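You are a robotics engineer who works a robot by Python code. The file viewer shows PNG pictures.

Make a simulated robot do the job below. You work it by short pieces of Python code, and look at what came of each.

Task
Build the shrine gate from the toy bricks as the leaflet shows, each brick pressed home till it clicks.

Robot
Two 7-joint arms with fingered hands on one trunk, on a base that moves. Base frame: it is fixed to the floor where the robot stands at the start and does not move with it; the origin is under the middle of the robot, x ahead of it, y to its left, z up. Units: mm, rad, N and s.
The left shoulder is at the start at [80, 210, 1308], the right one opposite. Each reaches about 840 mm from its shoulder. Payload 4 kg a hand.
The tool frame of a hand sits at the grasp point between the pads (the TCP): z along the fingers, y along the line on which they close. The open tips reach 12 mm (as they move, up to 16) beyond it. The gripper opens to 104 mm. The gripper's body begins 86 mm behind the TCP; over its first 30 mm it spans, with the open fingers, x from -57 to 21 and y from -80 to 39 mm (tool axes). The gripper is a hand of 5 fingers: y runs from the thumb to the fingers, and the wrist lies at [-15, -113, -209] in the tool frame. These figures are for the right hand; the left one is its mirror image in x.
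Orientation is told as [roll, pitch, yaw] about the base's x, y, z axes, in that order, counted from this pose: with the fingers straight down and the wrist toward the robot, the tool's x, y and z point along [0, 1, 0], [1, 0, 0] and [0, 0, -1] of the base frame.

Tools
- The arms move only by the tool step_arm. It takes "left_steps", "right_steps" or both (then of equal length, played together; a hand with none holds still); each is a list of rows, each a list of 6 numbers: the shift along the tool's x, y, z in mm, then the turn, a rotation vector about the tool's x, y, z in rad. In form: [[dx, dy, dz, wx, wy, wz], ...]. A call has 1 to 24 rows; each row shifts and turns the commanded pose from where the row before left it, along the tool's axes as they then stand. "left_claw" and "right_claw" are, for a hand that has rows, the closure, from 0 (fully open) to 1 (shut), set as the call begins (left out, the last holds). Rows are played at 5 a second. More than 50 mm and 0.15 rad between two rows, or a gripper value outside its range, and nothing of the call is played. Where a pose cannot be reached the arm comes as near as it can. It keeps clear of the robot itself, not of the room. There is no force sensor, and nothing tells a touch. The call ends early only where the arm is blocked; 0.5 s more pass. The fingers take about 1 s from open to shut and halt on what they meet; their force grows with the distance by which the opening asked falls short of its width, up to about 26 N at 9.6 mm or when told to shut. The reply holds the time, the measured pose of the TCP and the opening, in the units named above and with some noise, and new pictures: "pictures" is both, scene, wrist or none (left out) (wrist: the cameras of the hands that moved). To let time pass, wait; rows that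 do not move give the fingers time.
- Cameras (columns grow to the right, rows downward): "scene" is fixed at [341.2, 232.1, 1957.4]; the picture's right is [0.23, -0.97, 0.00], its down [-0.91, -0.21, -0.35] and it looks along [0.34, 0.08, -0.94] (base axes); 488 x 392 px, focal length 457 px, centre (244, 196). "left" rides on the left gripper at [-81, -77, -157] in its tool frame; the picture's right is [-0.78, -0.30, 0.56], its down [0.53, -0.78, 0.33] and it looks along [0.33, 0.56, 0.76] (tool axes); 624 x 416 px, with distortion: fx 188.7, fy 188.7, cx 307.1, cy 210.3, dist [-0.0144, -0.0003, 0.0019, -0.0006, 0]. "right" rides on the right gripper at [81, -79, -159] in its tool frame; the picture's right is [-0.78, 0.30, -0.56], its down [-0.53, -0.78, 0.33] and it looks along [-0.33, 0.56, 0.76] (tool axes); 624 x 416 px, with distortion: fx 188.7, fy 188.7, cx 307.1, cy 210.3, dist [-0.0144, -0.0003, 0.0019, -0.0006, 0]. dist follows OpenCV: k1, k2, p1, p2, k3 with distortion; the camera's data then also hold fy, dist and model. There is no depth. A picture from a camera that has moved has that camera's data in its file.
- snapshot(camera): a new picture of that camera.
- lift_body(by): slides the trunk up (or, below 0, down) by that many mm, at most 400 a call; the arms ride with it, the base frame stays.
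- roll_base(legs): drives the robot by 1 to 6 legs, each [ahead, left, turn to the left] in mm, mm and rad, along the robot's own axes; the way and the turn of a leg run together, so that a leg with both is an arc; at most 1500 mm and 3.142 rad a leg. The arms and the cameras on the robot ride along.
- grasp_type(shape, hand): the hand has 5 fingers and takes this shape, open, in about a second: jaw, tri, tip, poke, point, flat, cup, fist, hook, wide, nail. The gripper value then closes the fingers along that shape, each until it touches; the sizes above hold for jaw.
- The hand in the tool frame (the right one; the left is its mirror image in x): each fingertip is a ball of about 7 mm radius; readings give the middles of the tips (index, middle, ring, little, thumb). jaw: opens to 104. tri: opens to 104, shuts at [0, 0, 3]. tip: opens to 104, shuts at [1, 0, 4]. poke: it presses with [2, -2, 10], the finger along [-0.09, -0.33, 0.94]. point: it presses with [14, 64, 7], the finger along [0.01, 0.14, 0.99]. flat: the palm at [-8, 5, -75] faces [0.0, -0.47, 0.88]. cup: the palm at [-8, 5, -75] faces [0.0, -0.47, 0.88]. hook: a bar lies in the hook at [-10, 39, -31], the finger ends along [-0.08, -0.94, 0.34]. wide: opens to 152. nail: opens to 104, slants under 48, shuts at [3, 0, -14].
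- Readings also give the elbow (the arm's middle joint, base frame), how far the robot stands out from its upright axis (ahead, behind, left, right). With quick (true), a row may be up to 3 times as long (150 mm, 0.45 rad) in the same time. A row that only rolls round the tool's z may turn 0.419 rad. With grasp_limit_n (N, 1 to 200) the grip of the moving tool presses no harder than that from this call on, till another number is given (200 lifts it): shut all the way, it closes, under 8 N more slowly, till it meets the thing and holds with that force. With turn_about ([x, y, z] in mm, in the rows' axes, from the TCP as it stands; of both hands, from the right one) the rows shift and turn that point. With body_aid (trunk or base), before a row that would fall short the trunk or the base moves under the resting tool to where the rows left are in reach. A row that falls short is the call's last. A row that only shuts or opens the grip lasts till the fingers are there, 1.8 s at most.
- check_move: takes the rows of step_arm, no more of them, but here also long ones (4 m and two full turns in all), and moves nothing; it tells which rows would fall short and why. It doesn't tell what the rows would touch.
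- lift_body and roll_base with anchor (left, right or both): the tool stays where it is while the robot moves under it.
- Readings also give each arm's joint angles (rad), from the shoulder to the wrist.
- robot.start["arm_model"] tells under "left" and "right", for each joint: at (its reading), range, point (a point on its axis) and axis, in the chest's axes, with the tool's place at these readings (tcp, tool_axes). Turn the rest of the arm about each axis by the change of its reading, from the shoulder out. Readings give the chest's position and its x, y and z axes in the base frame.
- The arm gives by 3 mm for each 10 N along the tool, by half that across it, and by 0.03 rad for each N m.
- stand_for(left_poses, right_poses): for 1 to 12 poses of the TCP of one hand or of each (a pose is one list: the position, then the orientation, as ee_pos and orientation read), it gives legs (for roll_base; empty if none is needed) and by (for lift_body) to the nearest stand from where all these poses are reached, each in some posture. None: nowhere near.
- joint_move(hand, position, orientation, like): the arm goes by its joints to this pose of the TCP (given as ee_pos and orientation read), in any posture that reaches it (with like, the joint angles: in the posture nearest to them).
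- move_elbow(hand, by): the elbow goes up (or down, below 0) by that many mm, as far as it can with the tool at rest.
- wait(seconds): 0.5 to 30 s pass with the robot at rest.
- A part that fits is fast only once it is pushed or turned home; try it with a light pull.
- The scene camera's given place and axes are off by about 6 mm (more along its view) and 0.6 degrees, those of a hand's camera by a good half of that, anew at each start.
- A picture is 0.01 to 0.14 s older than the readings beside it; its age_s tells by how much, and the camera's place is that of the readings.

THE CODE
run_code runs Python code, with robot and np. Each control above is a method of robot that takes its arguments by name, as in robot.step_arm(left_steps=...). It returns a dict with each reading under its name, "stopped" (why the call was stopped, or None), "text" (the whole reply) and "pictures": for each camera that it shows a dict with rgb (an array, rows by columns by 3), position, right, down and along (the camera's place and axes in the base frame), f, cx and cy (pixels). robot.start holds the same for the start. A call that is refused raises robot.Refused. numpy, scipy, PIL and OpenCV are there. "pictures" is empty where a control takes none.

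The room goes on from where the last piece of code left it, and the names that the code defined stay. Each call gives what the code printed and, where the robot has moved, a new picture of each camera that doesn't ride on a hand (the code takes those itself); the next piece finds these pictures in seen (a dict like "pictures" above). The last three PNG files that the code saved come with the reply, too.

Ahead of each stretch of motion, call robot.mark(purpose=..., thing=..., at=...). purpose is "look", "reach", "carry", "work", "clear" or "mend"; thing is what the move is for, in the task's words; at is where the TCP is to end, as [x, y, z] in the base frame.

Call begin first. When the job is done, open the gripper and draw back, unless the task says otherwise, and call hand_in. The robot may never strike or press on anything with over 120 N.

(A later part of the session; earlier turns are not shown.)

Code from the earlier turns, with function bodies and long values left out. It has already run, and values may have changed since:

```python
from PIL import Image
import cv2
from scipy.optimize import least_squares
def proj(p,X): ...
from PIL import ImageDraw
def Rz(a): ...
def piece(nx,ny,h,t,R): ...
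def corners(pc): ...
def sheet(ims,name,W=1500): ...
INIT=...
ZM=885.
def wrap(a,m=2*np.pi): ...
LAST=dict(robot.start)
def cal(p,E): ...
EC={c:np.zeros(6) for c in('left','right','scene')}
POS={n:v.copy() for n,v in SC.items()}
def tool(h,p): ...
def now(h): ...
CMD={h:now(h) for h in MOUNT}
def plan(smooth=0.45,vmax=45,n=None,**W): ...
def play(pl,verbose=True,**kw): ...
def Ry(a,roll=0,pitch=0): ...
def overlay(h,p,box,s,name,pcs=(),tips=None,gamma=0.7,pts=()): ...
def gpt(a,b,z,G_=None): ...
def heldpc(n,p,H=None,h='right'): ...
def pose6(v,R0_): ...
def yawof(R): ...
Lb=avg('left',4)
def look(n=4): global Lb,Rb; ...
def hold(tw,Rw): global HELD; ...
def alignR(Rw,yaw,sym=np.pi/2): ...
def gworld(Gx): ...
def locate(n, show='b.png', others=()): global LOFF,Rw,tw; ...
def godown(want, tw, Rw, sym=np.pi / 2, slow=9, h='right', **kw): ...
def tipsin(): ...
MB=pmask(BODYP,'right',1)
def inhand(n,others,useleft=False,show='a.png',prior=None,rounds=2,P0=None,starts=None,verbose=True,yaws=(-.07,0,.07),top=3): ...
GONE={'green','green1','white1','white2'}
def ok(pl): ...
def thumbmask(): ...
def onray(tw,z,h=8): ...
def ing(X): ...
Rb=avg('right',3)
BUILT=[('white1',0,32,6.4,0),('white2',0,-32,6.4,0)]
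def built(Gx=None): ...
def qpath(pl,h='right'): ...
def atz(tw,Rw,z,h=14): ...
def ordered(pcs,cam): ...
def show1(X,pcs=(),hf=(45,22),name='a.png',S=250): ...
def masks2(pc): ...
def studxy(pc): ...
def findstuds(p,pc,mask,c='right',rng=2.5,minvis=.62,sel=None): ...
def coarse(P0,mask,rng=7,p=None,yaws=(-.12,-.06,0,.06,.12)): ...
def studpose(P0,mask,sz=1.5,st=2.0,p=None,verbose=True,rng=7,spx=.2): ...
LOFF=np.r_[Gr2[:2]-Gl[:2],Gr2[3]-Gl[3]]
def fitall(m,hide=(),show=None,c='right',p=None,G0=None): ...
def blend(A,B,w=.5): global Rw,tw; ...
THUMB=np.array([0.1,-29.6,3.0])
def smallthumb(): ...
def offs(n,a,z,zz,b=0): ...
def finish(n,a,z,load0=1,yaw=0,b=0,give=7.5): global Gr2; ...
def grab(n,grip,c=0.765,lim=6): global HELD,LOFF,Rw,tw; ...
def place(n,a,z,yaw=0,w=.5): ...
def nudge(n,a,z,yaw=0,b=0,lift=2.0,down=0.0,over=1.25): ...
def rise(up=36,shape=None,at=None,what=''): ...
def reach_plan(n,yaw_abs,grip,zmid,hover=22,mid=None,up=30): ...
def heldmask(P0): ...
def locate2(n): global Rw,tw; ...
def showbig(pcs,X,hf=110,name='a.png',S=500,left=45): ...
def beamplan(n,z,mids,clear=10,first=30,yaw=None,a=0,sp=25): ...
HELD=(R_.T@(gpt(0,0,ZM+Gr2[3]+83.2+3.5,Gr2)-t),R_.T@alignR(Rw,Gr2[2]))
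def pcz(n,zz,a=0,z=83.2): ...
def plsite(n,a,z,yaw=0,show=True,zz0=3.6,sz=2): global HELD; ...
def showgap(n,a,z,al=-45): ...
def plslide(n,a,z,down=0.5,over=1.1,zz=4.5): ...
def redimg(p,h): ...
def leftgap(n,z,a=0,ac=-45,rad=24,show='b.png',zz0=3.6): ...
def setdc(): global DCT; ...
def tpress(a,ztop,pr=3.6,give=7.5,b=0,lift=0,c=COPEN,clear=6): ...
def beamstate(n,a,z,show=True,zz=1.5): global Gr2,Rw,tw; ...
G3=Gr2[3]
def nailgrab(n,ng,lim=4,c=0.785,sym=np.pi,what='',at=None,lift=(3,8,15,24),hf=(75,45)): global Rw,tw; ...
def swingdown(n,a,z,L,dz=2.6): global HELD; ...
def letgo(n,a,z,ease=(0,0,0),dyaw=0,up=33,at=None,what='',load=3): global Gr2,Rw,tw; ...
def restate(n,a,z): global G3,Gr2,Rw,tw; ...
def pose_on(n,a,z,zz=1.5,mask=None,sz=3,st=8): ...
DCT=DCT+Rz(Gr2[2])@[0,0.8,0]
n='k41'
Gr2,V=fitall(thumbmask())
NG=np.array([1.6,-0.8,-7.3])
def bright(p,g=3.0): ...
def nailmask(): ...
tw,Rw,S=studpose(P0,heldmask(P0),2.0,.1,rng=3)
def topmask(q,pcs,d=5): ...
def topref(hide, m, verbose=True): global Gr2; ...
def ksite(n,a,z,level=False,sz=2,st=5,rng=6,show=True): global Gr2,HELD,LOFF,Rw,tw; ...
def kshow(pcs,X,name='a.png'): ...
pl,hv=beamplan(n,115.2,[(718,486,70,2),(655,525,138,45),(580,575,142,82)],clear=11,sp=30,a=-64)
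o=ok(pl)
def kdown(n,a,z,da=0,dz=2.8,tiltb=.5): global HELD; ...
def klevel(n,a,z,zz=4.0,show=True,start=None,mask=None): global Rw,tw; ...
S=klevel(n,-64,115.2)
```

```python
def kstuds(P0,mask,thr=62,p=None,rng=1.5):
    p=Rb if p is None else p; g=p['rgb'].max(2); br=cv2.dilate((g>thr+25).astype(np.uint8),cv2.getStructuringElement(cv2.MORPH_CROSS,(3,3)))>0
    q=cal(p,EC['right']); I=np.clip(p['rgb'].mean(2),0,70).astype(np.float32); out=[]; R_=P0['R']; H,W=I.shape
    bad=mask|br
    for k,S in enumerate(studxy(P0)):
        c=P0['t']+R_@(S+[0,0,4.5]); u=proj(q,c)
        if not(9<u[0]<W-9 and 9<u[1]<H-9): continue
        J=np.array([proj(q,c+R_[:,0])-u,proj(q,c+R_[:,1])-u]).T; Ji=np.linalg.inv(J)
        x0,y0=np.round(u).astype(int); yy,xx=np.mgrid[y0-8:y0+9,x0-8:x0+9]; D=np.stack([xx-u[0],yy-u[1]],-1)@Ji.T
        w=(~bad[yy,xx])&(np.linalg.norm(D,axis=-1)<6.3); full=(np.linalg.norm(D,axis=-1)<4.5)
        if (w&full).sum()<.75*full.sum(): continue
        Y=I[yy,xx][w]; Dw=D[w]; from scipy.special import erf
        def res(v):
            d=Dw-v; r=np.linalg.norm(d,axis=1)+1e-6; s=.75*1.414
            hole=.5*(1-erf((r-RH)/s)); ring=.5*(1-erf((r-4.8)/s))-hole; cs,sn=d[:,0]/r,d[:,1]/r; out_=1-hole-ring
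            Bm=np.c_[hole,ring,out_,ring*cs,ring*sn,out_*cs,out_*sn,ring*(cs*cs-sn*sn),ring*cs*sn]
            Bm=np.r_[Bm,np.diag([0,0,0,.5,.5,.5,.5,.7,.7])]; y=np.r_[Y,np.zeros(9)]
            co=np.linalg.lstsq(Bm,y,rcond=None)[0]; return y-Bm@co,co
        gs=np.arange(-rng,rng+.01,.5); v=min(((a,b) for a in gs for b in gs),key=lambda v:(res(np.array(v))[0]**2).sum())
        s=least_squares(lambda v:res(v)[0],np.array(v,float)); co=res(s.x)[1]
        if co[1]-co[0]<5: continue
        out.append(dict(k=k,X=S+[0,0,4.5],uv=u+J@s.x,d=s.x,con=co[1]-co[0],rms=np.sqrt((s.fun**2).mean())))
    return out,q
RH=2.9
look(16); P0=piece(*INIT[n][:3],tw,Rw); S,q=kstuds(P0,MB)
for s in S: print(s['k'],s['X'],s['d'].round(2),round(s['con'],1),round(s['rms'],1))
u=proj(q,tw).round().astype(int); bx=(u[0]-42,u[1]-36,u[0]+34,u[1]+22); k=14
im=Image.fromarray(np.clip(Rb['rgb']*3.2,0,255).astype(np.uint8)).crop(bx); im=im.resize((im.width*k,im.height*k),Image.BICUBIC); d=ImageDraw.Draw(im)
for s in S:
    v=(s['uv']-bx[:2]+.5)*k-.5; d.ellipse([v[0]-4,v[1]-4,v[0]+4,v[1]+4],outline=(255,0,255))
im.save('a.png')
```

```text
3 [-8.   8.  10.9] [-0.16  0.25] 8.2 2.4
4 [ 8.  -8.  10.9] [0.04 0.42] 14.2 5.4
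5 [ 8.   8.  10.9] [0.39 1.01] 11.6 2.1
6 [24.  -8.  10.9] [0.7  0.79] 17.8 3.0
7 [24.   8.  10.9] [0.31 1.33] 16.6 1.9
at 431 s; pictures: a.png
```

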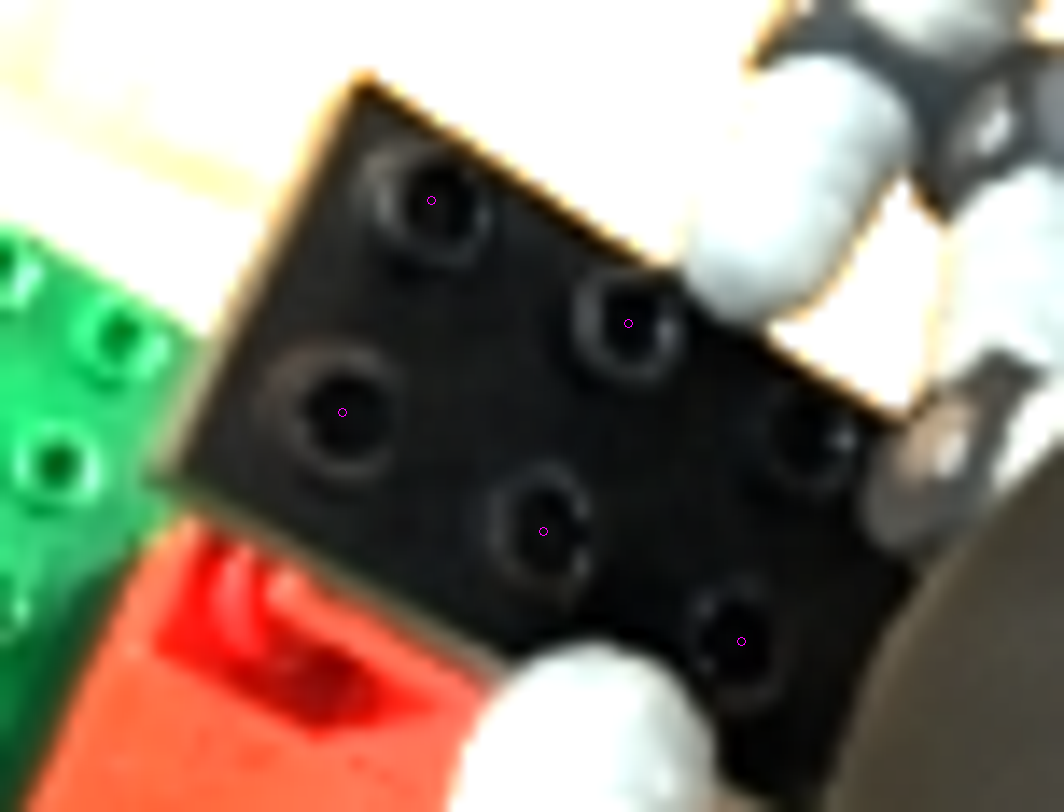

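```python
def kfit(n,a,z,S,q,P0,sz=.05,st=.05,zz=None,verbose=True,tag=''):
    X=np.array([s['X'] for s in S]); UV=np.array([s['uv'] for s in S]); z0=P0['t'][2] if zz is None else ZM+Gr2[3]+z+zz; R0=Rz(yawof(P0['R']))
    def f(v):
        t_,R_=pose6(v,R0); return np.r_[((proj(q,X@R_.T+t_)-UV)/.2).ravel(),(v[2]-z0)/sz,v[3:5]/np.radians(st)]
    s=least_squares(f,np.r_[P0['t'],0,0,0],loss='soft_l1',f_scale=1.5); t_,R_=pose6(s.x,R0)
    if verbose: print(tag,(ing(t_)-[a,0,z]).round(2),'yaw %.2f'%np.degrees(wrap(yawof(R_)-Gr2[2],np.pi/2)),'tilt a,b',np.degrees(Rz(-Gr2[2])@R_[:,2])[:2].round(1),'res',(s.fun[:-3]*.2).round(1))
    return t_,R_
kfit(n,-64,115.2,S,q,P0,zz=4.5,tag='level 4.5'); kfit(n,-64,115.2,S,q,P0,zz=3.3,tag='level 3.3'); kfit(n,-64,115.2,S,q,P0,sz=1.5,st=6,zz=4,tag='free'); kfit(n,-64,115.2,S,q,P0,sz=10,st=.1,zz=4,tag='free z')
Gr2b,V=fitall(masks2(P0)[0]|thumbmask(),[P0]); print(Gr2b.round(3),Gr2.round(3))
overlay('right',Rb,(190,140,340,290),7,'b.png',built()[-5:]+[gworld(Gr2)|{'col':(0,255,255)}])
```

```text
level 4.5 [ 1.   -2.75  4.5 ] yaw 0.04 tilt a,b [-0. -0.] res [-0.3  0.  -0.5  0.   0.3 -0.1  0.   0.3  0.2 -0.1]
level 3.3 [ 1.5  -2.18  3.31] yaw -0.03 tilt a,b [-0. -0.] res [-0.4 -0.1 -0.6  0.1  0.2 -0.1  0.   0.5  0.3 -0.1]
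free [ 1.26 -2.37  5.24] yaw -0.20 tilt a,b [-1.8 -2.9] res [-0.1  0.  -0.1 -0.1  0.2 -0.1  0.1  0.2 -0.1 -0. ]
free z [ 0.13 -3.77  6.57] yaw 0.06 tilt a,b [-0. -0.] res [-0.   0.2 -0.4 -0.1  0.4 -0.  -0.1  0.1  0.1 -0.2]
[605.566 638.612   0.161  -0.549] [605.568 638.597   0.16   -0.437]
at 431 s; pictures: b.png
```

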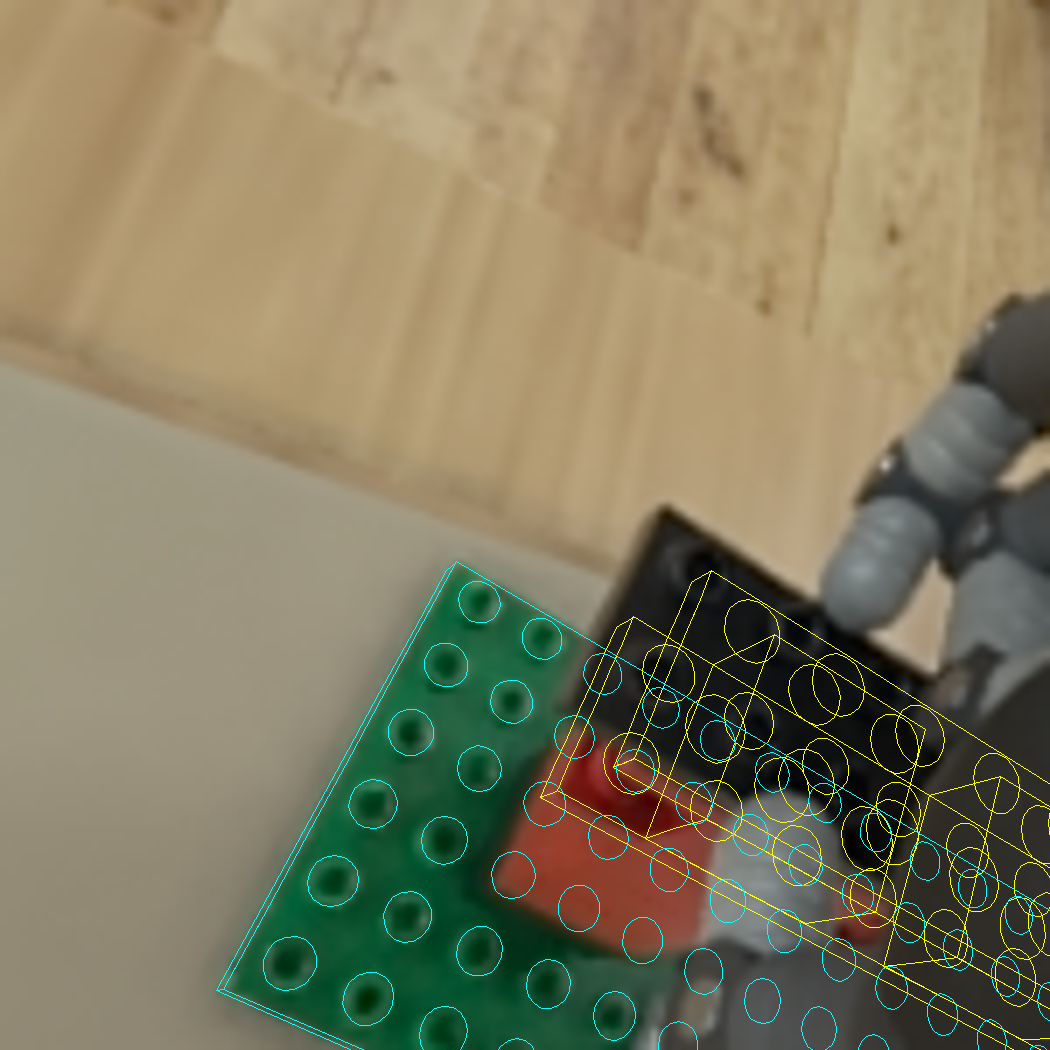

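```python
def kmeas(n,a,z,show=True,free=True):
    global Gr2,tw,Rw,LOFF
    look(12); P0=heldpc(n,Rb); m=masks2(P0)[0]|thumbmask()
    Gr2,V1=fitall(m,[P0]); P1,sc=coarse(P0,heldmask(P0),3.5); S,q=kstuds(P1,MB)
    ta,Ra=kfit(n,a,z,S,q,P1,zz=4.5,tag='%d studs; level 4.5'%len(S)); kfit(n,a,z,S,q,P1,zz=3.3,tag='         level 3.3')
    if free: kfit(n,a,z,S,q,P1,sz=1.5,st=5,zz=4,tag='         free     ')
    tw,Rw=ta,Ra; hold(tw,Rw); P0=heldpc(n,Rb)
    t2,R2=inhand(n,[gworld(Gr2)]+ordered(built(),Rb['position']),useleft=False,P0=P0,prior=[3,3,.05,.002,.002,.1],starts=[(0,0,0)],yaws=(0,),show=None,verbose=False,top=1)
    print('         outline 4.5',(ing(t2)-[a,0,z]).round(2),'yaw %.2f'%np.degrees(wrap(yawof(R2)-Gr2[2],np.pi/2)))
    Gl,V=fitall(masks2(P0)[1],[P0],c='left',p=Lb); LOFF=np.r_[Gr2[:2]-Gl[:2],Gr2[3]-Gl[3]]
    print('green',Gr2.round(3),'in tool',HELD[0].round(2),'hand',ing(tool('right',Rb)[0]))
    if show: kshow([piece(*INIT[n][:3],gpt(a,0,ZM+Gr2[3]+z+3.3,Gr2),Rz(Gr2[2]))],tw)
def kmove(da,db,dz=0,dyaw=0,rows=3):
    p,R=CMD['right']; e=Rz(Gr2[2])@np.array([da,db,dz],float); a_=now('right')[0]; v=a_-tw
    r=play({'right':[(p+e*f+(Rz(np.radians(dyaw)*f)@v-v),Rz(np.radians(dyaw)*f)@R) for f in np.linspace(0,1,rows+1)[1:]]}); print(r['right_fingertips'])
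tw,Rw=kfit(n,-64,115.2,S,q,P0,zz=4.5,verbose=False); hold(tw,Rw)
kmove(-1.1,2.5,-0.5); kmeas(n,-64,115.2)
```

```text
t432.2 right at [ 544.44  629.82 1009.53] rpy [ 0.1  -0.28 98.77] err [ 1.07 -4.23  2.92] [0.26 0.15 0.14] w 27.3 q [-0.9   1.19  1.51  1.54 -0.55 -1.53 -1.44]
["right joints allow a turn about the tool's z of: [3.491, -2.094]"]
[[2.2, 20.4, -14.0], [-8.8, -3.8, -54.2], [-25.4, -5.8, -60.7], [-35.6, -7.4, -67.1], [2.2, -21.7, -14.9]]
6 studs; level 4.5 [-0.69 -1.63  4.5 ] yaw -0.52 tilt a,b [-0. -0.] res [-0.5  0.3  0.2  0.  -0.4  0.2  0.2 -0.2 -0.2 -0.3  0.4 -0. ]
         level 3.3 [-0.15 -1.03  3.3 ] yaw -0.58 tilt a,b [-0. -0.] res [-0.6  0.4  0.1 -0.1 -0.5  0.3  0.2 -0.2 -0.1 -0.1  0.5 -0. ]
         free      [ 0.1  -0.26  3.73] yaw -0.61 tilt a,b [-1.6 -4.3] res [ 0.   0.1  0.1 -0.  -0.1  0.1 -0.1 -0.1  0.  -0.2  0.1  0.2]
         outline 4.5 [-0.3  -1.02  4.51] yaw -0.31
green [605.101 639.335   0.16   -0.424] in tool [ 3.28 -1.89 -5.16] hand [-61.41   0.27 114.54]
at 432 s; pictures: scene, a.png
```

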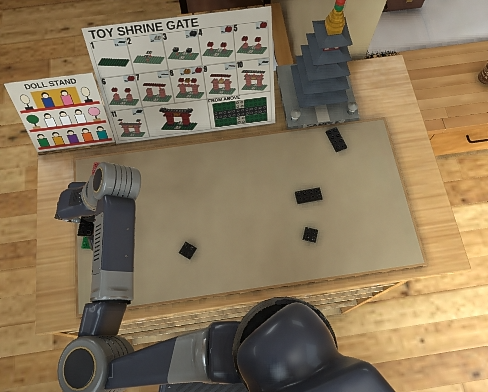

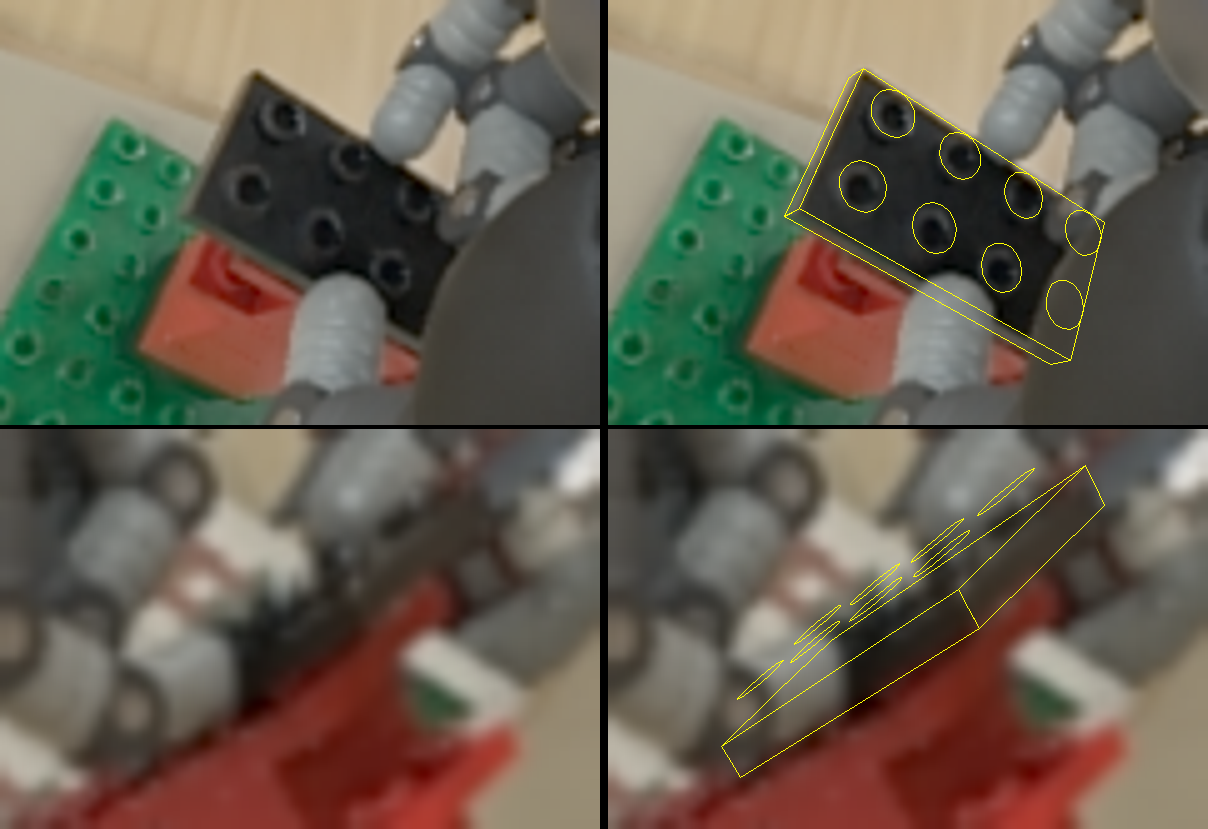

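```python
kmove(0.4,1.5,-1.0,dyaw=0.4); kmeas(n,-64,115.2)
```

```text
t432.9 right at [ 545.8   631.6  1009.25] rpy [ 0.07 -0.19 98.87] err [ 2.3  -4.02  3.64] [ 0.17  0.1  -0.16] w 27.4 q [-0.9   1.19  1.51  1.54 -0.55 -1.53 -1.44]
["right joints allow a turn about the tool's z of: [3.316, -2.094]"]
[[2.2, 20.4, -14.0], [-8.8, -3.8, -54.2], [-25.4, -5.8, -60.7], [-35.6, -7.4, -67.1], [2.2, -21.7, -14.9]]
6 studs; level 4.5 [-0.69 -0.38  4.5 ] yaw -0.90 tilt a,b [-0. -0.] res [-0.5  0.3  3.2 -0.8  0.2  0.5 -0.3 -0.1 -0.1 -0.2  0.1  0.1]
         level 3.3 [-0.2   0.21  3.3 ] yaw -0.99 tilt a,b [-0. -0.] res [-0.7  0.4  3.  -0.9  0.1  0.6 -0.4 -0.1 -0.  -0.1  0.2  0.1]
         free      [-0.92  0.09  4.54] yaw -0.60 tilt a,b [ 0.6 -2.5] res [-0.5  0.2  2.9 -0.8  0.3  0.4 -0.5 -0.   0.1 -0.4 -0.1  0.2]
         outline 4.5 [-0.13  0.36  4.48] yaw 0.06
green [606.393 639.391   0.159  -0.069] in tool [ 3.63 -2.3  -5.8 ] hand [-61.06   1.92 113.91]
at 433 s; pictures: scene, a.png
```

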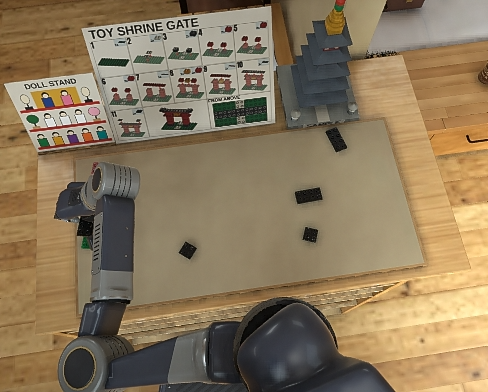

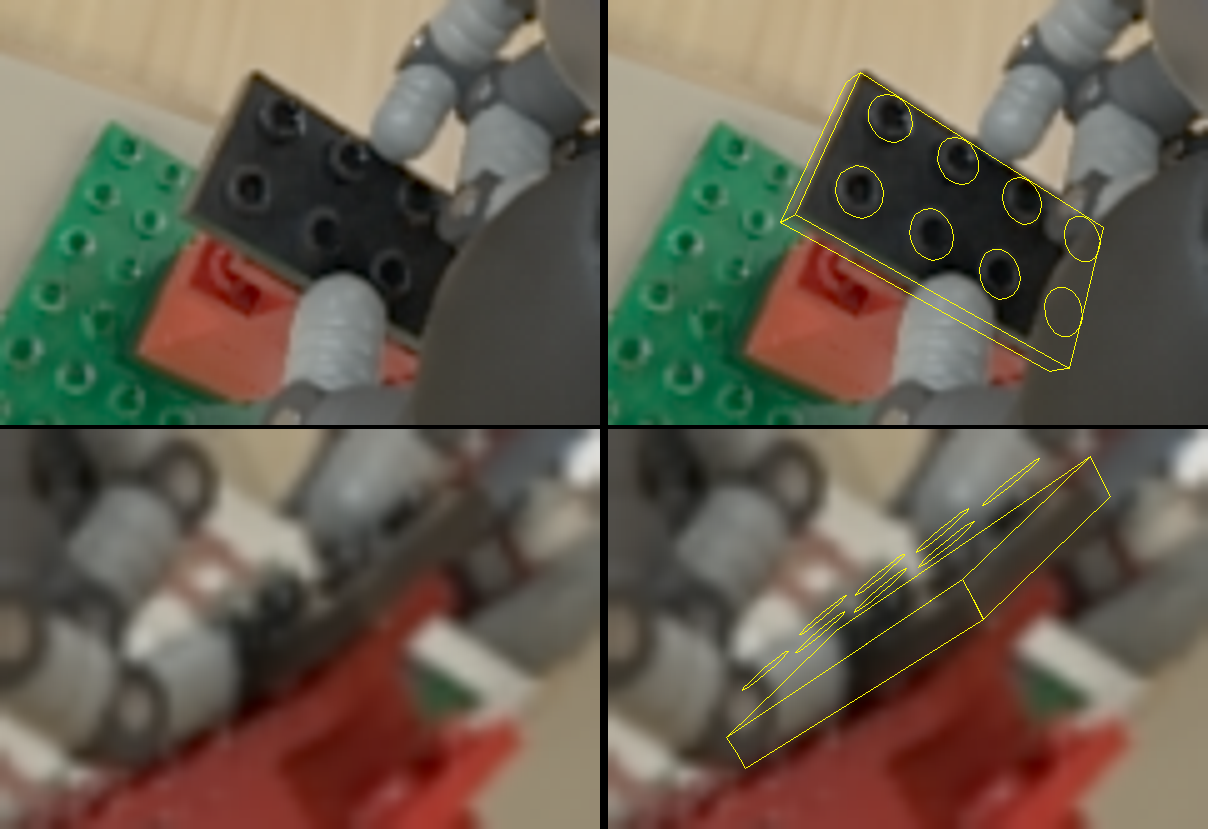

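```python
def restate(n,a,z):
    global Gr2,tw,Rw,G3
    look(12); mk=lambda:piece(*INIT[n][:3],gpt(a,0,ZM+Gr2[3]+z+3.5,Gr2),Rz(Gr2[2])); P0=mk()
    Gr2,V=fitall(masks2(P0)[0]|thumbmask(),[P0]); topref([mk()],thumbmask()); P0=mk()
    S,q=kstuds(P0,smallthumb()|MB,rng=2.5)
    if len(S)>=2:
        kfit(n,a,z,S,q,P0,zz=4.5,tag='%d studs; level 4.5'%len(S)); tw,Rw=kfit(n,a,z,S,q,P0,zz=3.3,tag='         level 3.3')
    t2,R2=inhand(n,[gworld(Gr2)]+ordered(built(),Rb['position']),useleft=False,P0=P0,prior=[3,3,.05,.002,.002,.1],starts=[(0,0,0)],yaws=(0,),show=None,verbose=False,top=1)
    print('         outline 3.5',(ing(t2)-[a,0,z]).round(2),'yaw %.2f'%np.degrees(wrap(yawof(R2)-Gr2[2],np.pi/2)),'green',Gr2.round(3))
    kshow([P0],P0['t']); setdc(); G3=Gr2[3]
letgo(n,-64,115.2,at=gpt(-56,0,ZM+115.2+6.4+7,Gr2)-Ry(Gr2[2]+np.pi/2)@THUMB,what='press the black 2x4 plate home',up=35)
```

```text
t435.3 right at [ 544.44  633.05 1042.72] rpy [ 0.21 -0.24 98.85] err [ 0.94 -2.57  2.11] [ 0.2   0.24 -0.18] w 42.0 q [-0.89  1.26  1.45  1.57 -0.61 -1.6  -1.42]
["right joints allow a turn about the tool's z of: [3.316, -2.094]"]
[[0.8, 27.8, -14.1], [-9.4, -3.8, -48.0], [-24.9, -7.5, -55.6], [-37.2, -8.0, -62.5], [0.8, -28.4, -14.8]]
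topref: only 0 studs
5 studs; level 4.5 [ 0.05 -0.7   4.5 ] yaw -0.75 tilt a,b [-0.  0.] res [ 0.1  0.1  0.  -0.1 -0.1 -0.1 -0.1  0.   0.   0. ]
         level 3.3 [ 0.48 -0.22  3.3 ] yaw -0.77 tilt a,b [-0. -0.] res [ 0.2  0.1  0.1 -0.1 -0.1 -0.1 -0.1  0.1 -0.1 -0. ]
         outline 3.5 [0.5  0.27 3.51] yaw 0.00 green [604.802 639.5     0.157  -0.732]
at 436 s; pictures: scene, a.png
```

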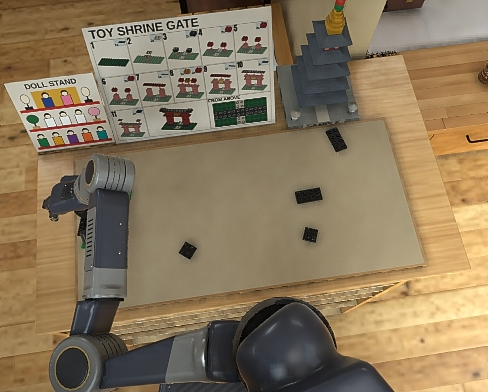

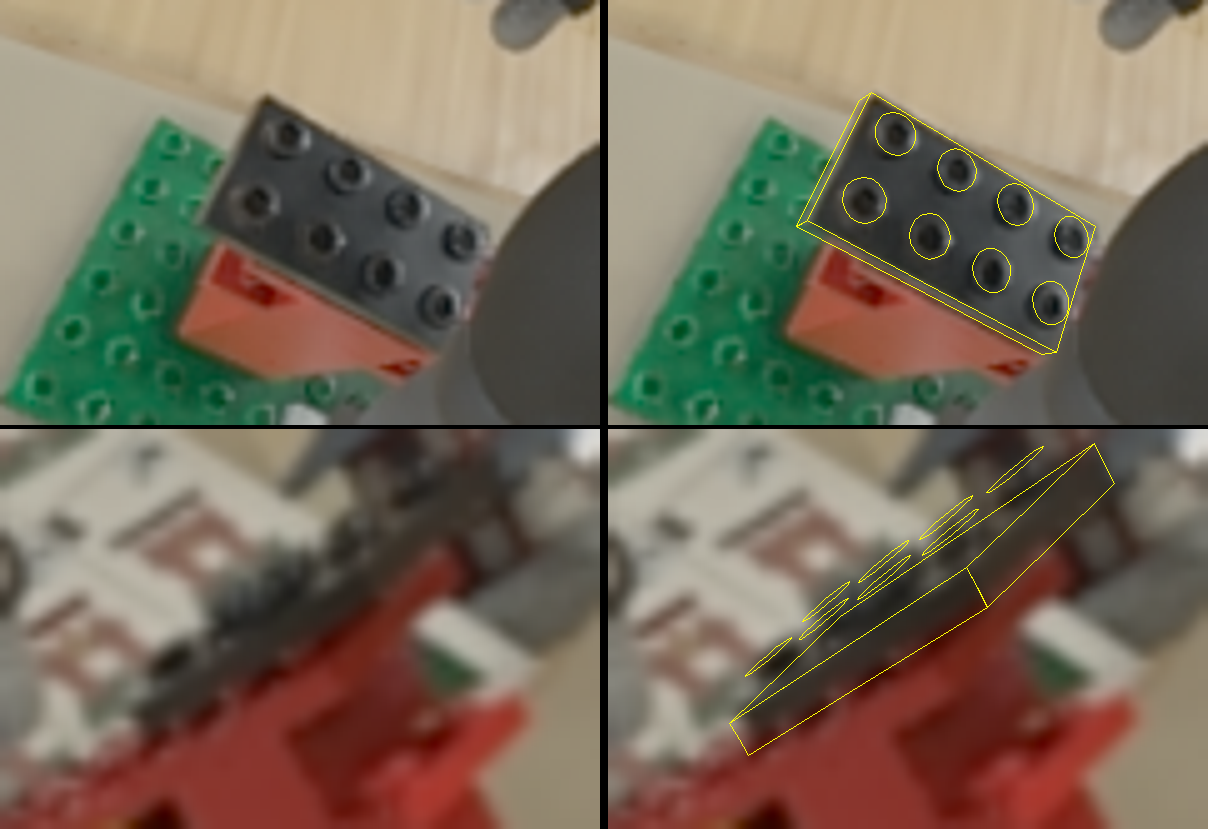

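```python
def kpressed(n,a,z):
    global Gr2
    look(12); mk=lambda zz:piece(*INIT[n][:3],gpt(a,0,ZM+Gr2[3]+z+zz,Gr2),Rz(Gr2[2]))
    Gr2,V=fitall(thumbmask(),[mk(1)]); t,R=tool('right',Rb); th=ing(t+R@np.array(LAST['right_fingertips'][4]))
    print(Gr2.round(3),'thumb',th,'over the seated top %.1f'%(th[2]-z-INIT[n][2]),'give %.1f'%(t[2]-CMD['right'][0][2]+DCT[2]-Gr2[3]+G3))
    P0=mk(1); S,q=kstuds(P0,smallthumb()|MB,rng=2)
    if S:
        Xw=np.array([s['X'] for s in S])@P0['R'].T+P0['t']; UV=np.array([s['uv'] for s in S])
        s=least_squares(lambda v:((proj(q,Xw+[0,0,v[0]])-UV)/.25).ravel(),[0.],loss='soft_l1'); print(n,'proud %.2f'%(s.x[0]+1),len(S),'studs, rest',(s.fun*.25).round(1))
    kshow([mk(0)],P0['t'])
DCT=DCT+Rz(Gr2[2])@[0,-0.5,0]
r=tpress(-56,121.6,pr=3.8,give=9); kpressed(n,-64,115.2)
```

```text
t438.4 right at [ 545.25  660.45 1031.37] rpy [-0.33  1.2  99.1 ] err [ 1.17 -1.42 16.65] [-1.13 -0.52  0.07] w 45.6 q [-0.86  1.26  1.44  1.42 -0.63 -1.5  -1.35]
["right joints allow a turn about the tool's z of: [2.967, -1.745]"]
[[9.0, 27.9, 4.5], [-8.5, 27.7, 4.4], [-25.4, -7.3, -57.0], [-36.3, -8.2, -63.0], [-0.7, -33.7, 3.3]]
[604.926 641.012   0.158  -0.81 ] thumb [-55.13  -5.16 134.18] over the seated top 12.6 give 15.2
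k41 proud -0.73 4 studs, rest [ 0.3  0.6  0.1  0.5  0.1  0.2 -0.2  0.4]
at 438 s; pictures: scene, a.png
```

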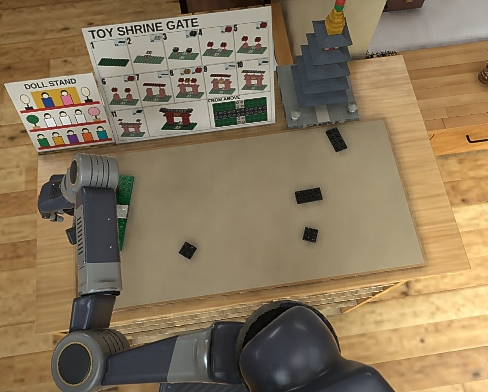

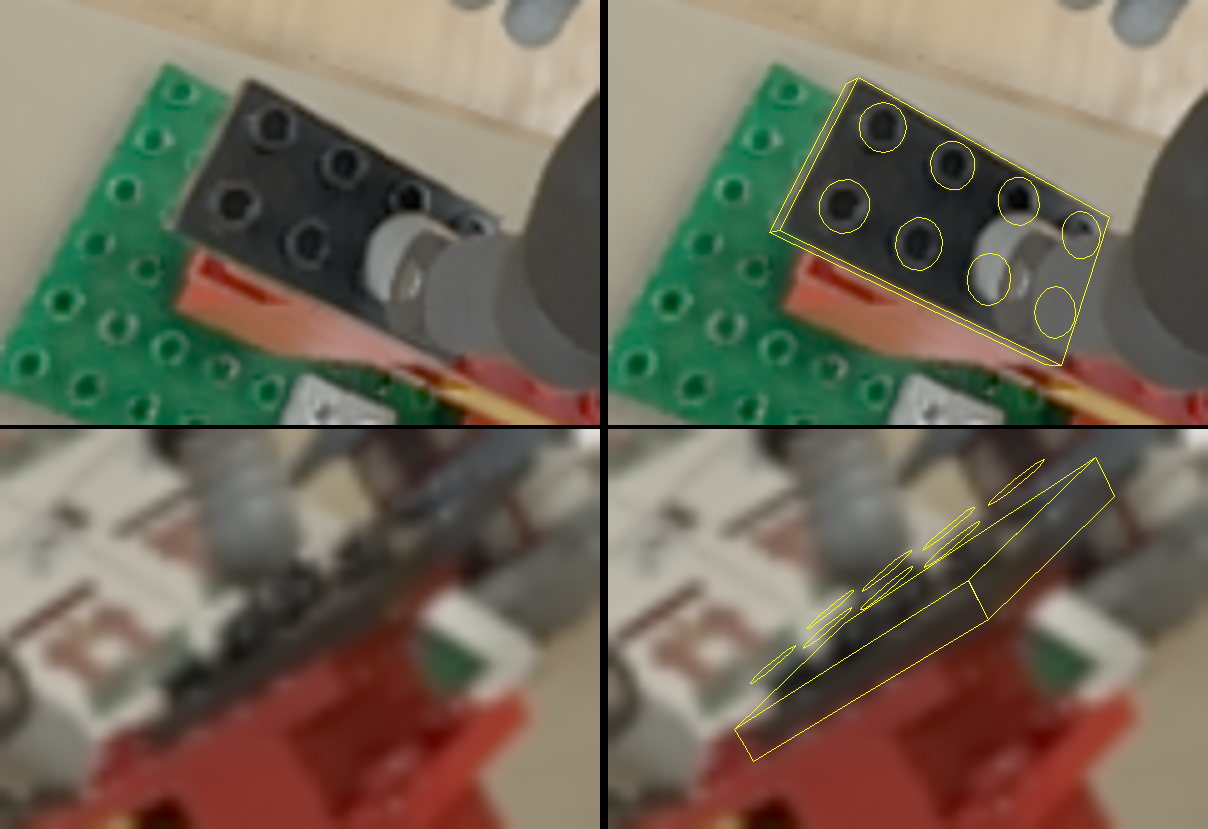

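```python
BUILT.append(('k41',-64,0,115.2,0)); GONE.add('k41')
def kcheck(n,a,z,mask=None):
    P0=piece(*INIT[n][:3],gpt(a,0,ZM+Gr2[3]+z,Gr2),Rz(Gr2[2])); S,q=kstuds(P0,(smallthumb()|MB) if mask is None else mask,rng=2)
    if len(S)<2: print(n,'studs not seen'); return
    X=np.array([s['X'] for s in S]); Xw=X@P0['R'].T+P0['t']; UV=np.array([s['uv'] for s in S])
    s=least_squares(lambda v:((proj(q,Xw+[0,0,v[0]])-UV)/.25).ravel(),[0.],loss='soft_l1'); print(n,'proud %.2f'%(s.x[0]),len(S),'studs, rest',(s.fun*.25).round(1))
    if len(S)>=4: kfit(n,a,z,S,q,P0,sz=2,st=6,zz=0,tag='   free')
n='k42'
rise(42,'nail',at=np.r_[POS[n][:2],ZM-7],what='black 2x4 plate')
look(12); Gr2,V=fitall(thumbmask()); print(Gr2.round(3)); kcheck('k41',-64,115.2,mask=nailmask()); kshow([built()[-1]],built()[-1]['t'])
```

```text
["right joints allow a turn about the tool's z of: [2.967, -1.745]"]
[605.217 640.34    0.158  -1.82 ]
k41 proud 0.01 7 studs, rest [ 0.2  0.1  0.2  0.1  0.  -0.1 -0.2 -0.2 -0.1 -0.3 -0.  -0.2 -0.1 -0.4]
   free [-0.17 -0.71  1.15] yaw -0.58 tilt a,b [-0.8  1.4] res [ 0.   0.   0.1  0.  -0.  -0.  -0.2 -0.  -0.  -0.   0.1  0.   0.  -0. ]
at 446 s; pictures: scene, a.png
```

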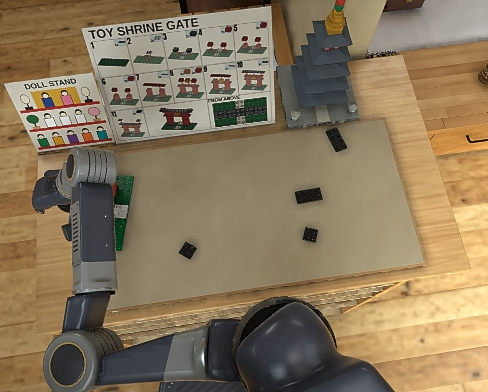

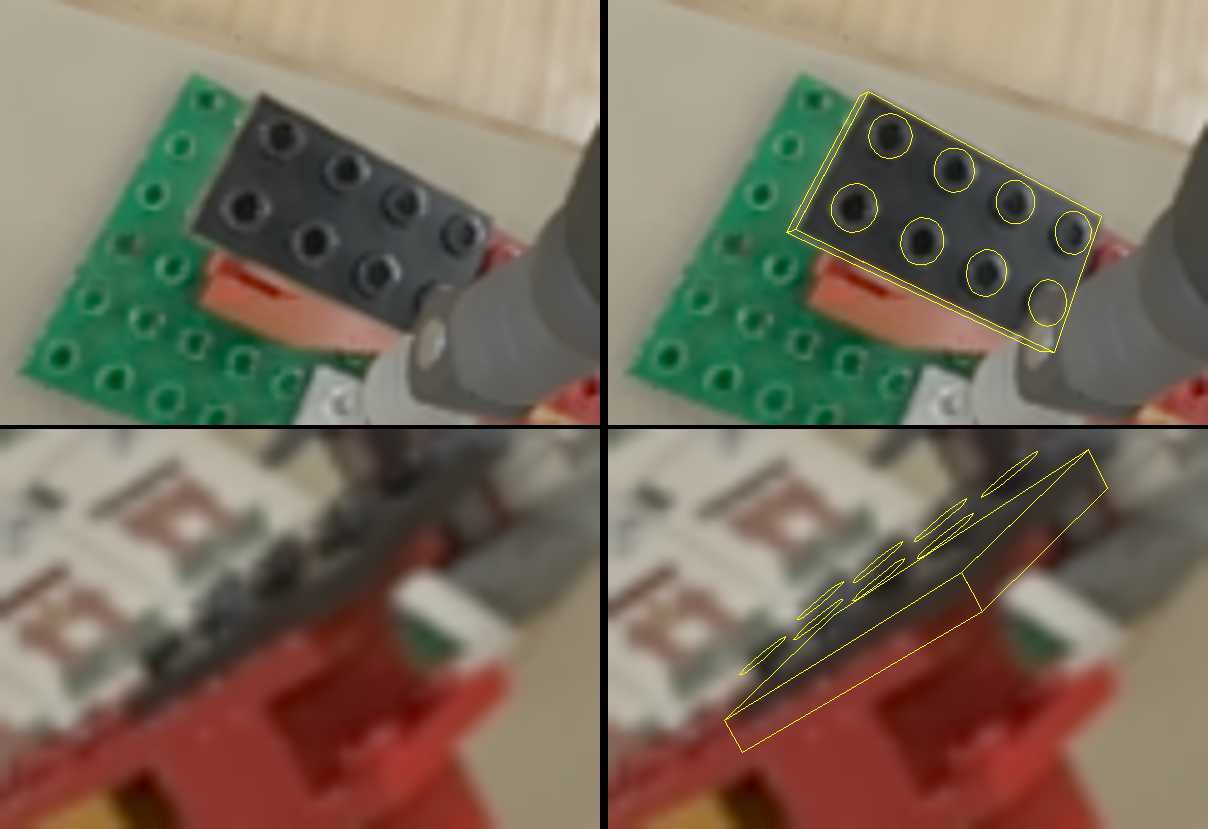

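```python
def klocate(n,hf=(50,25)):
    global tw,Rw,LOFF
    look(12); tw,Rw=locate(n,show=None); to,Ro=tw,Rw; P0=piece(*INIT[n][:3],tw,Rw); S,q=kstuds(P0,nailmask(),rng=1.5)
    if len(S)>=2:
        X=np.array([s['X'] for s in S]); UV=np.array([s['uv'] for s in S])
        f=lambda v:np.r_[((proj(q,X@Rz(v[3]).T+v[:3])-UV)/.2).ravel(),(v[2]-ZM)/1.2]
        s=least_squares(f,np.r_[tw,yawof(Rw)],loss='soft_l1'); print('studs',len(S),s.x[:3].round(2),np.degrees(s.x[3]).round(2),(s.fun[:-1]*.2).round(1))
        blend((s.x[:3],Rz(s.x[3])),(to,Ro),.4)
    print('in tool',HELD[0].round(2)); tipsin(); show1(tw,[piece(*INIT[n][:3],tw,Rw)],hf)
pl,pg=reach_plan(n,24,NG,ZM+145,up=0,hover=20,mid=[(625,520,np.radians(68),ZM+145)]); o=ok(pl); print(o,len(pl['right'])); qpath(pl)
if o.startswith('every'):
    r=play(pl,right_claw=0.60); klocate(n)
```

```text
every row is in reach 17
min q2 0.17  min margin 0.44  max err 0.0 [ 0.74  0.17  0.47  1.73  0.35 -1.39 -0.72]
t454.6 right at [762.39 169.46 908.64] rpy [ 0.1   0.15 24.11] err [ 2.4  -2.2  -0.47] [ 0.03  0.18 -0.  ] w 41.1 q [ 0.11  0.92  1.78  1.71 -0.24 -1.44 -1.51]
["right joints allow a turn about the tool's z of: [1.222, -1.92]"]
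k42 at [756.57 169.24 895.01] normal [ 0.1 -0. ] yaw 113.75 moved [-0.83 -1.76 -0.4 ] [ 0.   0.1 -0.4] rms [1.7] sd [0.22 0.11 0.4 ] [66, 65, 66]
in tool [ 2.15 -5.36 13.65]
studs 5 [755.89 169.55 895.72] 113.65 [ 0.  -0.  -0.4  0.  -0.1  0.1  0.1 -0.1  0.3  0.1]
in tool [ 2.49 -5.66 13.23]
tips in piece [array([ -0.9, -33.6,  25.8]), array([-1.7, 22.9, 28.7])]
at 455 s; pictures: scene, a.png
```

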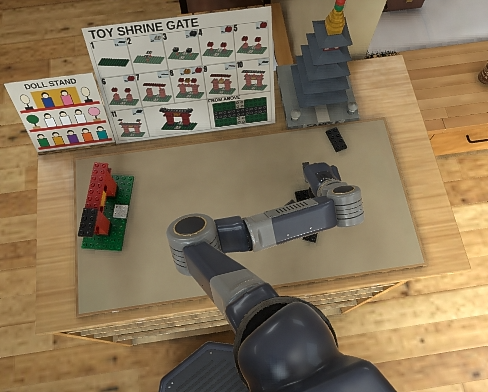

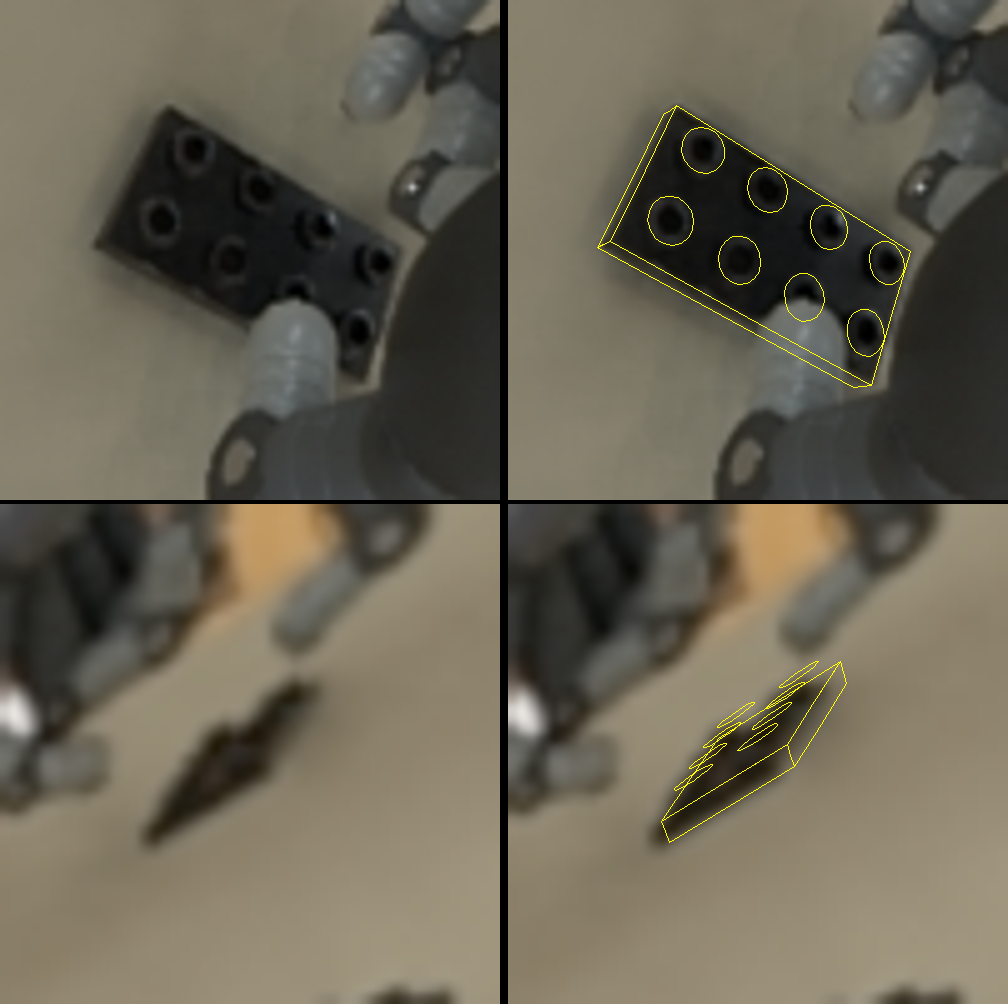

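```python
def kpose(P0,sz,st,rng=3.5,mask=None):
    P1,sc=coarse(P0,heldmask(P0),rng); S,q=kstuds(P1,MB if mask is None else mask)
    X=np.array([s['X'] for s in S]); UV=np.array([s['uv'] for s in S]); R0=Rz(yawof(P1['R']))
    if len(S)<2: print('few studs',len(S)); return P1['t'],P1['R'],S
    def f(v):
        t_,R_=pose6(v,R0); return np.r_[((proj(q,X@R_.T+t_)-UV)/.2).ravel(),(v[2]-P0['t'][2])/sz,v[3:5]/np.radians(st)]
    s=least_squares(f,np.r_[P1['t'],0,0,0],loss='cauchy',f_scale=1.5); print('kstuds',len(S),'res',(s.fun[:-3]*.2).round(1))
    return (*pose6(s.x,R0),S)
def kgrab(n,ng,lim=3.5,c=0.785,sym=np.pi,what='',at=None,lift=(3,8,15,24),hf=(50,25)):
    global tw,Rw
    r=godown(ng,tw,Rw,sym=sym,verbose=False); print(r['right_fingertips'])
    look(12); P0=piece(*INIT[n][:3],tw,Rw); tw,Rw,S=kpose(P0,.7,.1)
    hold(tw,Rw); print('in tool',HELD[0].round(2))
    e=HELD[0]-ng
    if np.abs(e).max()>3: print('OFF'); show1(tw,[piece(*INIT[n][:3],tw,Rw)],hf); return False
    p,R=CMD['right']; p1=p+R@[e[0]*.8,0,np.clip(e[2],-.5,1.5)]
    r=play({'right':[(p1,R)]*3},right_claw=c,grasp_limit_n=lim); print(r['right_fingertips'])
    robot.mark(purpose='carry',thing=what,at=np.round(at).tolist())
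    r=play({'right':[(p1+[0,0,z],R) for z in lift]}); print(r['right_fingertips'])
    HELD_=(np.array([ng[0],-1.5,-5]),HELD[1]); look(12); P0=heldpc(n,Rb,HELD_); tw,Rw,S=kpose(P0,1.5,5,5); hold(tw,Rw)
    print(tw.round(2),np.degrees(yawof(Rw)).round(2),'tilt in tool x,y',np.degrees(HELD[1][:2,2]).round(1),'in tool',HELD[0].round(2)); tipsin()
    show1(tw,[piece(*INIT[n][:3],tw,Rw)],hf); return True
kgrab(n,NG,what='black 2x4 plate',at=gpt(0,0,ZM+115.2-4,Gr2))
```

```text
["right joints allow a turn about the tool's z of: [1.396, -2.094]"]
[[1.1, 27.0, -13.9], [-9.1, -4.2, -46.9], [-24.6, -7.2, -54.8], [-36.5, -9.0, -61.3], [1.0, -28.6, -15.4]]
kstuds 4 res [-0.6  0.2  0.3 -0.1 -0.1 -0.1  0.1  0. ]
in tool [ 2.5  -1.08 -6.89]
t457.1 right at [756.8  168.79 887.97] rpy [ 0.14  0.09 23.7 ] err [ 1.95 -2.36 -0.23] [0.09 0.14 0.01] w 28.0 q [ 0.09  0.88  1.83  1.69 -0.2  -1.4  -1.52]
["right joints allow a turn about the tool's z of: [1.396, -2.094]"]
[[1.9, 19.2, -14.0], [-9.5, -4.0, -52.2], [-25.2, -6.4, -59.9], [-35.3, -7.2, -66.6], [1.2, -22.6, -15.7]]
t458.4 right at [757.45 171.29 912.69] rpy [ 0.27  0.02 23.59] err [2.61 0.15 0.49] [ 0.24  0.12 -0.1 ] w 27.1 q [ 0.09  0.91  1.79  1.74 -0.24 -1.45 -1.5 ]
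["right joints allow a turn about the tool's z of: [1.222, -1.92]"]
[[2.8, 20.0, -12.7], [-7.8, -3.2, -53.9], [-24.7, -5.9, -61.3], [-35.7, -6.3, -67.0], [1.2, -22.6, -15.7]]
kstuds 4 res [ 0.  -0.  -0.2 -0.   0.1  5.8  0.1  0. ]
[750.89 171.98 918.7 ] 115.71 tilt in tool x,y [ 0.5 11.1] in tool [ 3.29 -5.74 -5.99]
tips in piece [array([ -1.4, -23.9,  11.6]), array([-1.5, 18.5,  6.3])]
at 458 s; pictures: scene, a.png
```

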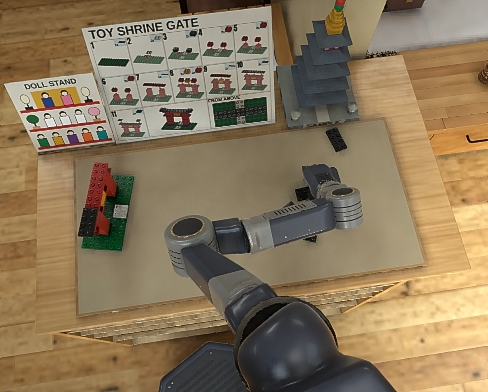

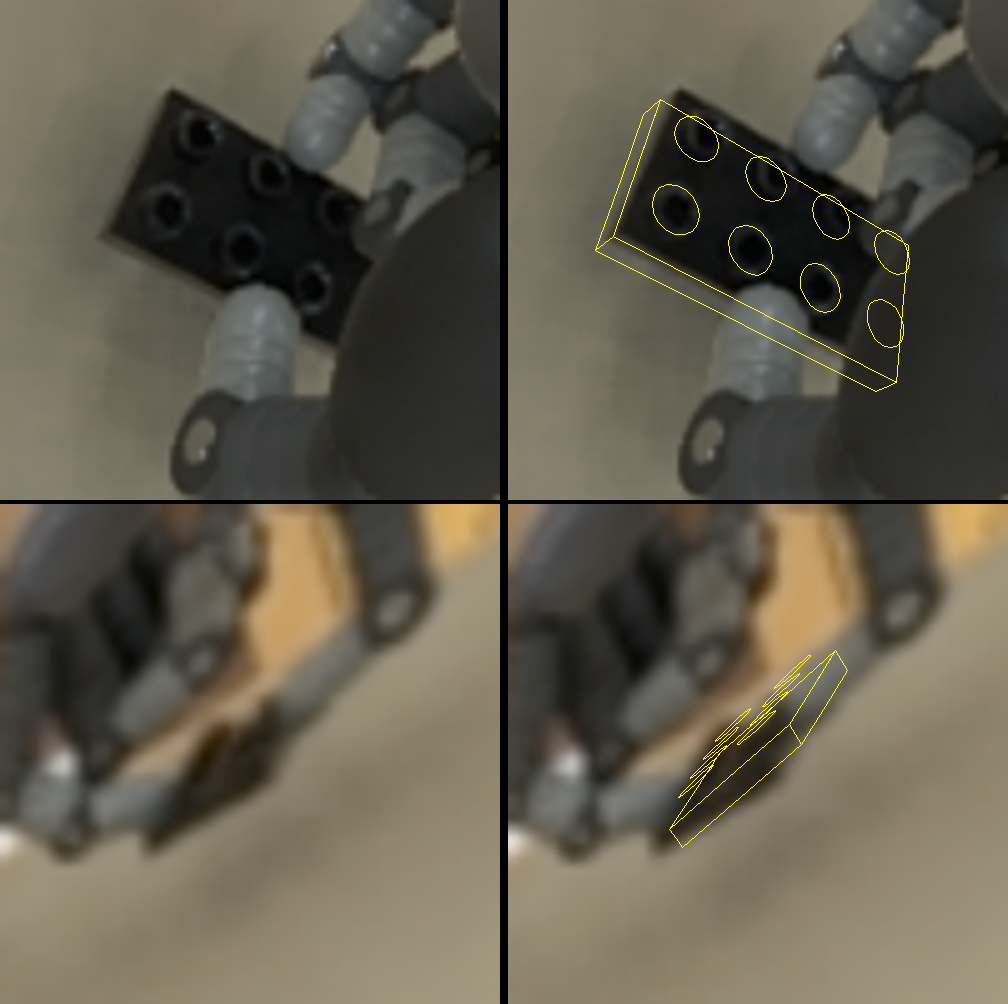

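```python
def kout(n,P0,others=(),prior=(3,3,1.2,.06,.05,.1),starts=None):
    return inhand(n,list(others),useleft=False,P0=P0,prior=list(prior),starts=starts or [(a,b,0) for a in(-1.5,0,1.5) for b in(-1.5,0,1.5)],yaws=(-.04,0,.04),show=None,verbose=False,top=2)
HELD=(np.array([2.2,-1.2,-5]),Ry(0).T@Rz(np.pi/2)); tw,Rw=kout(n,heldpc(n,Rb)); hold(tw,Rw); print(HELD[0].round(2),np.degrees(HELD[1][:2,2]).round(1),np.degrees(yawof(Rw)).round(1))
def khover(n,a,z):
    global Gr2,tw,Rw,LOFF
    look(12); P0=heldpc(n,Rb); m=masks2(P0)[0]|thumbmask(); Gr2,V1=fitall(m,[P0])
    tw,Rw=kout(n,P0,[gworld(Gr2)]+ordered(built(),Rb['position'])); hold(tw,Rw); P0=heldpc(n,Rb)
    Gl,V=fitall(masks2(P0)[1],[P0],c='left',p=Lb); LOFF=np.r_[Gr2[:2]-Gl[:2],Gr2[3]-Gl[3]]
    print('green',Gr2.round(3),'| outline',(ing(tw)-[a,0,z]).round(2),'yaw %.2f'%np.degrees(wrap(yawof(Rw)-Gr2[2],np.pi/2)),'tilt a,b',np.degrees(Rz(-Gr2[2])@Rw[:,2])[:2].round(1),'in tool',HELD[0].round(2),'hand',ing(tool('right',Rb)[0]))
    S,q=kstuds(P0,MB); 
    if len(S)>=3: kfit(n,a,z,S,q,P0,sz=1,st=4,tag='studs')
    kshow([P0,built()[-1]|{'col':(0,255,255)}],tw)
pl,hv=beamplan(n,115.2,[(745,215,70,28),(690,400,140,55),(632,560,145,86)],clear=12,sp=34,a=2)
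o=ok(pl); print(o,len(pl['right']),hv); qpath(pl)
if o.startswith('every'):
    r=play(pl); print(r['right_fingertips']); khover(n,0,115.2)
```

```text
[ 1.24 -0.79 -4.31] [ 1.7 -3.9] 115.4
every row is in reach 20 [ 609.51815135  643.3982204  1023.801092  ]
min q2 0.21  min margin 0.34  max err 0.0 [ 0.63  1.11 -1.25  1.34  1.19 -1.12 -0.24]
t463.4 right at [ 611.1   643.06 1024.14] rpy [-0.08 -0.39 97.03] err [ 1.58 -0.34  0.34] [ 0.4  -0.03 -0.2 ] w 27.0 q [-0.67  1.21  1.39  1.36 -0.53 -1.56 -1.4 ]
["right joints allow a turn about the tool's z of: [2.967, -1.396]"]
[[2.8, 20.0, -12.7], [-7.8, -3.2, -53.9], [-24.7, -5.9, -61.3], [-35.7, -6.3, -67.0], [1.2, -22.6, -15.7]]
green [606.296 640.367   0.157  -0.707] | outline [ 4.71 -0.02 19.85] yaw -1.49 tilt a,b [-14.6   3.5] in tool [ 0.39 -1.91 -5.63] hand [  5.17   1.91 129.44]
studs [ 2.62 -1.42 19.69] yaw -1.82 tilt a,b [-10.8   0.7] res [-0.  -0.2  0.   0.5  0.1  0.1 -0.  -0.4 -0.   0. ]
at 463 s; pictures: scene, a.png
```

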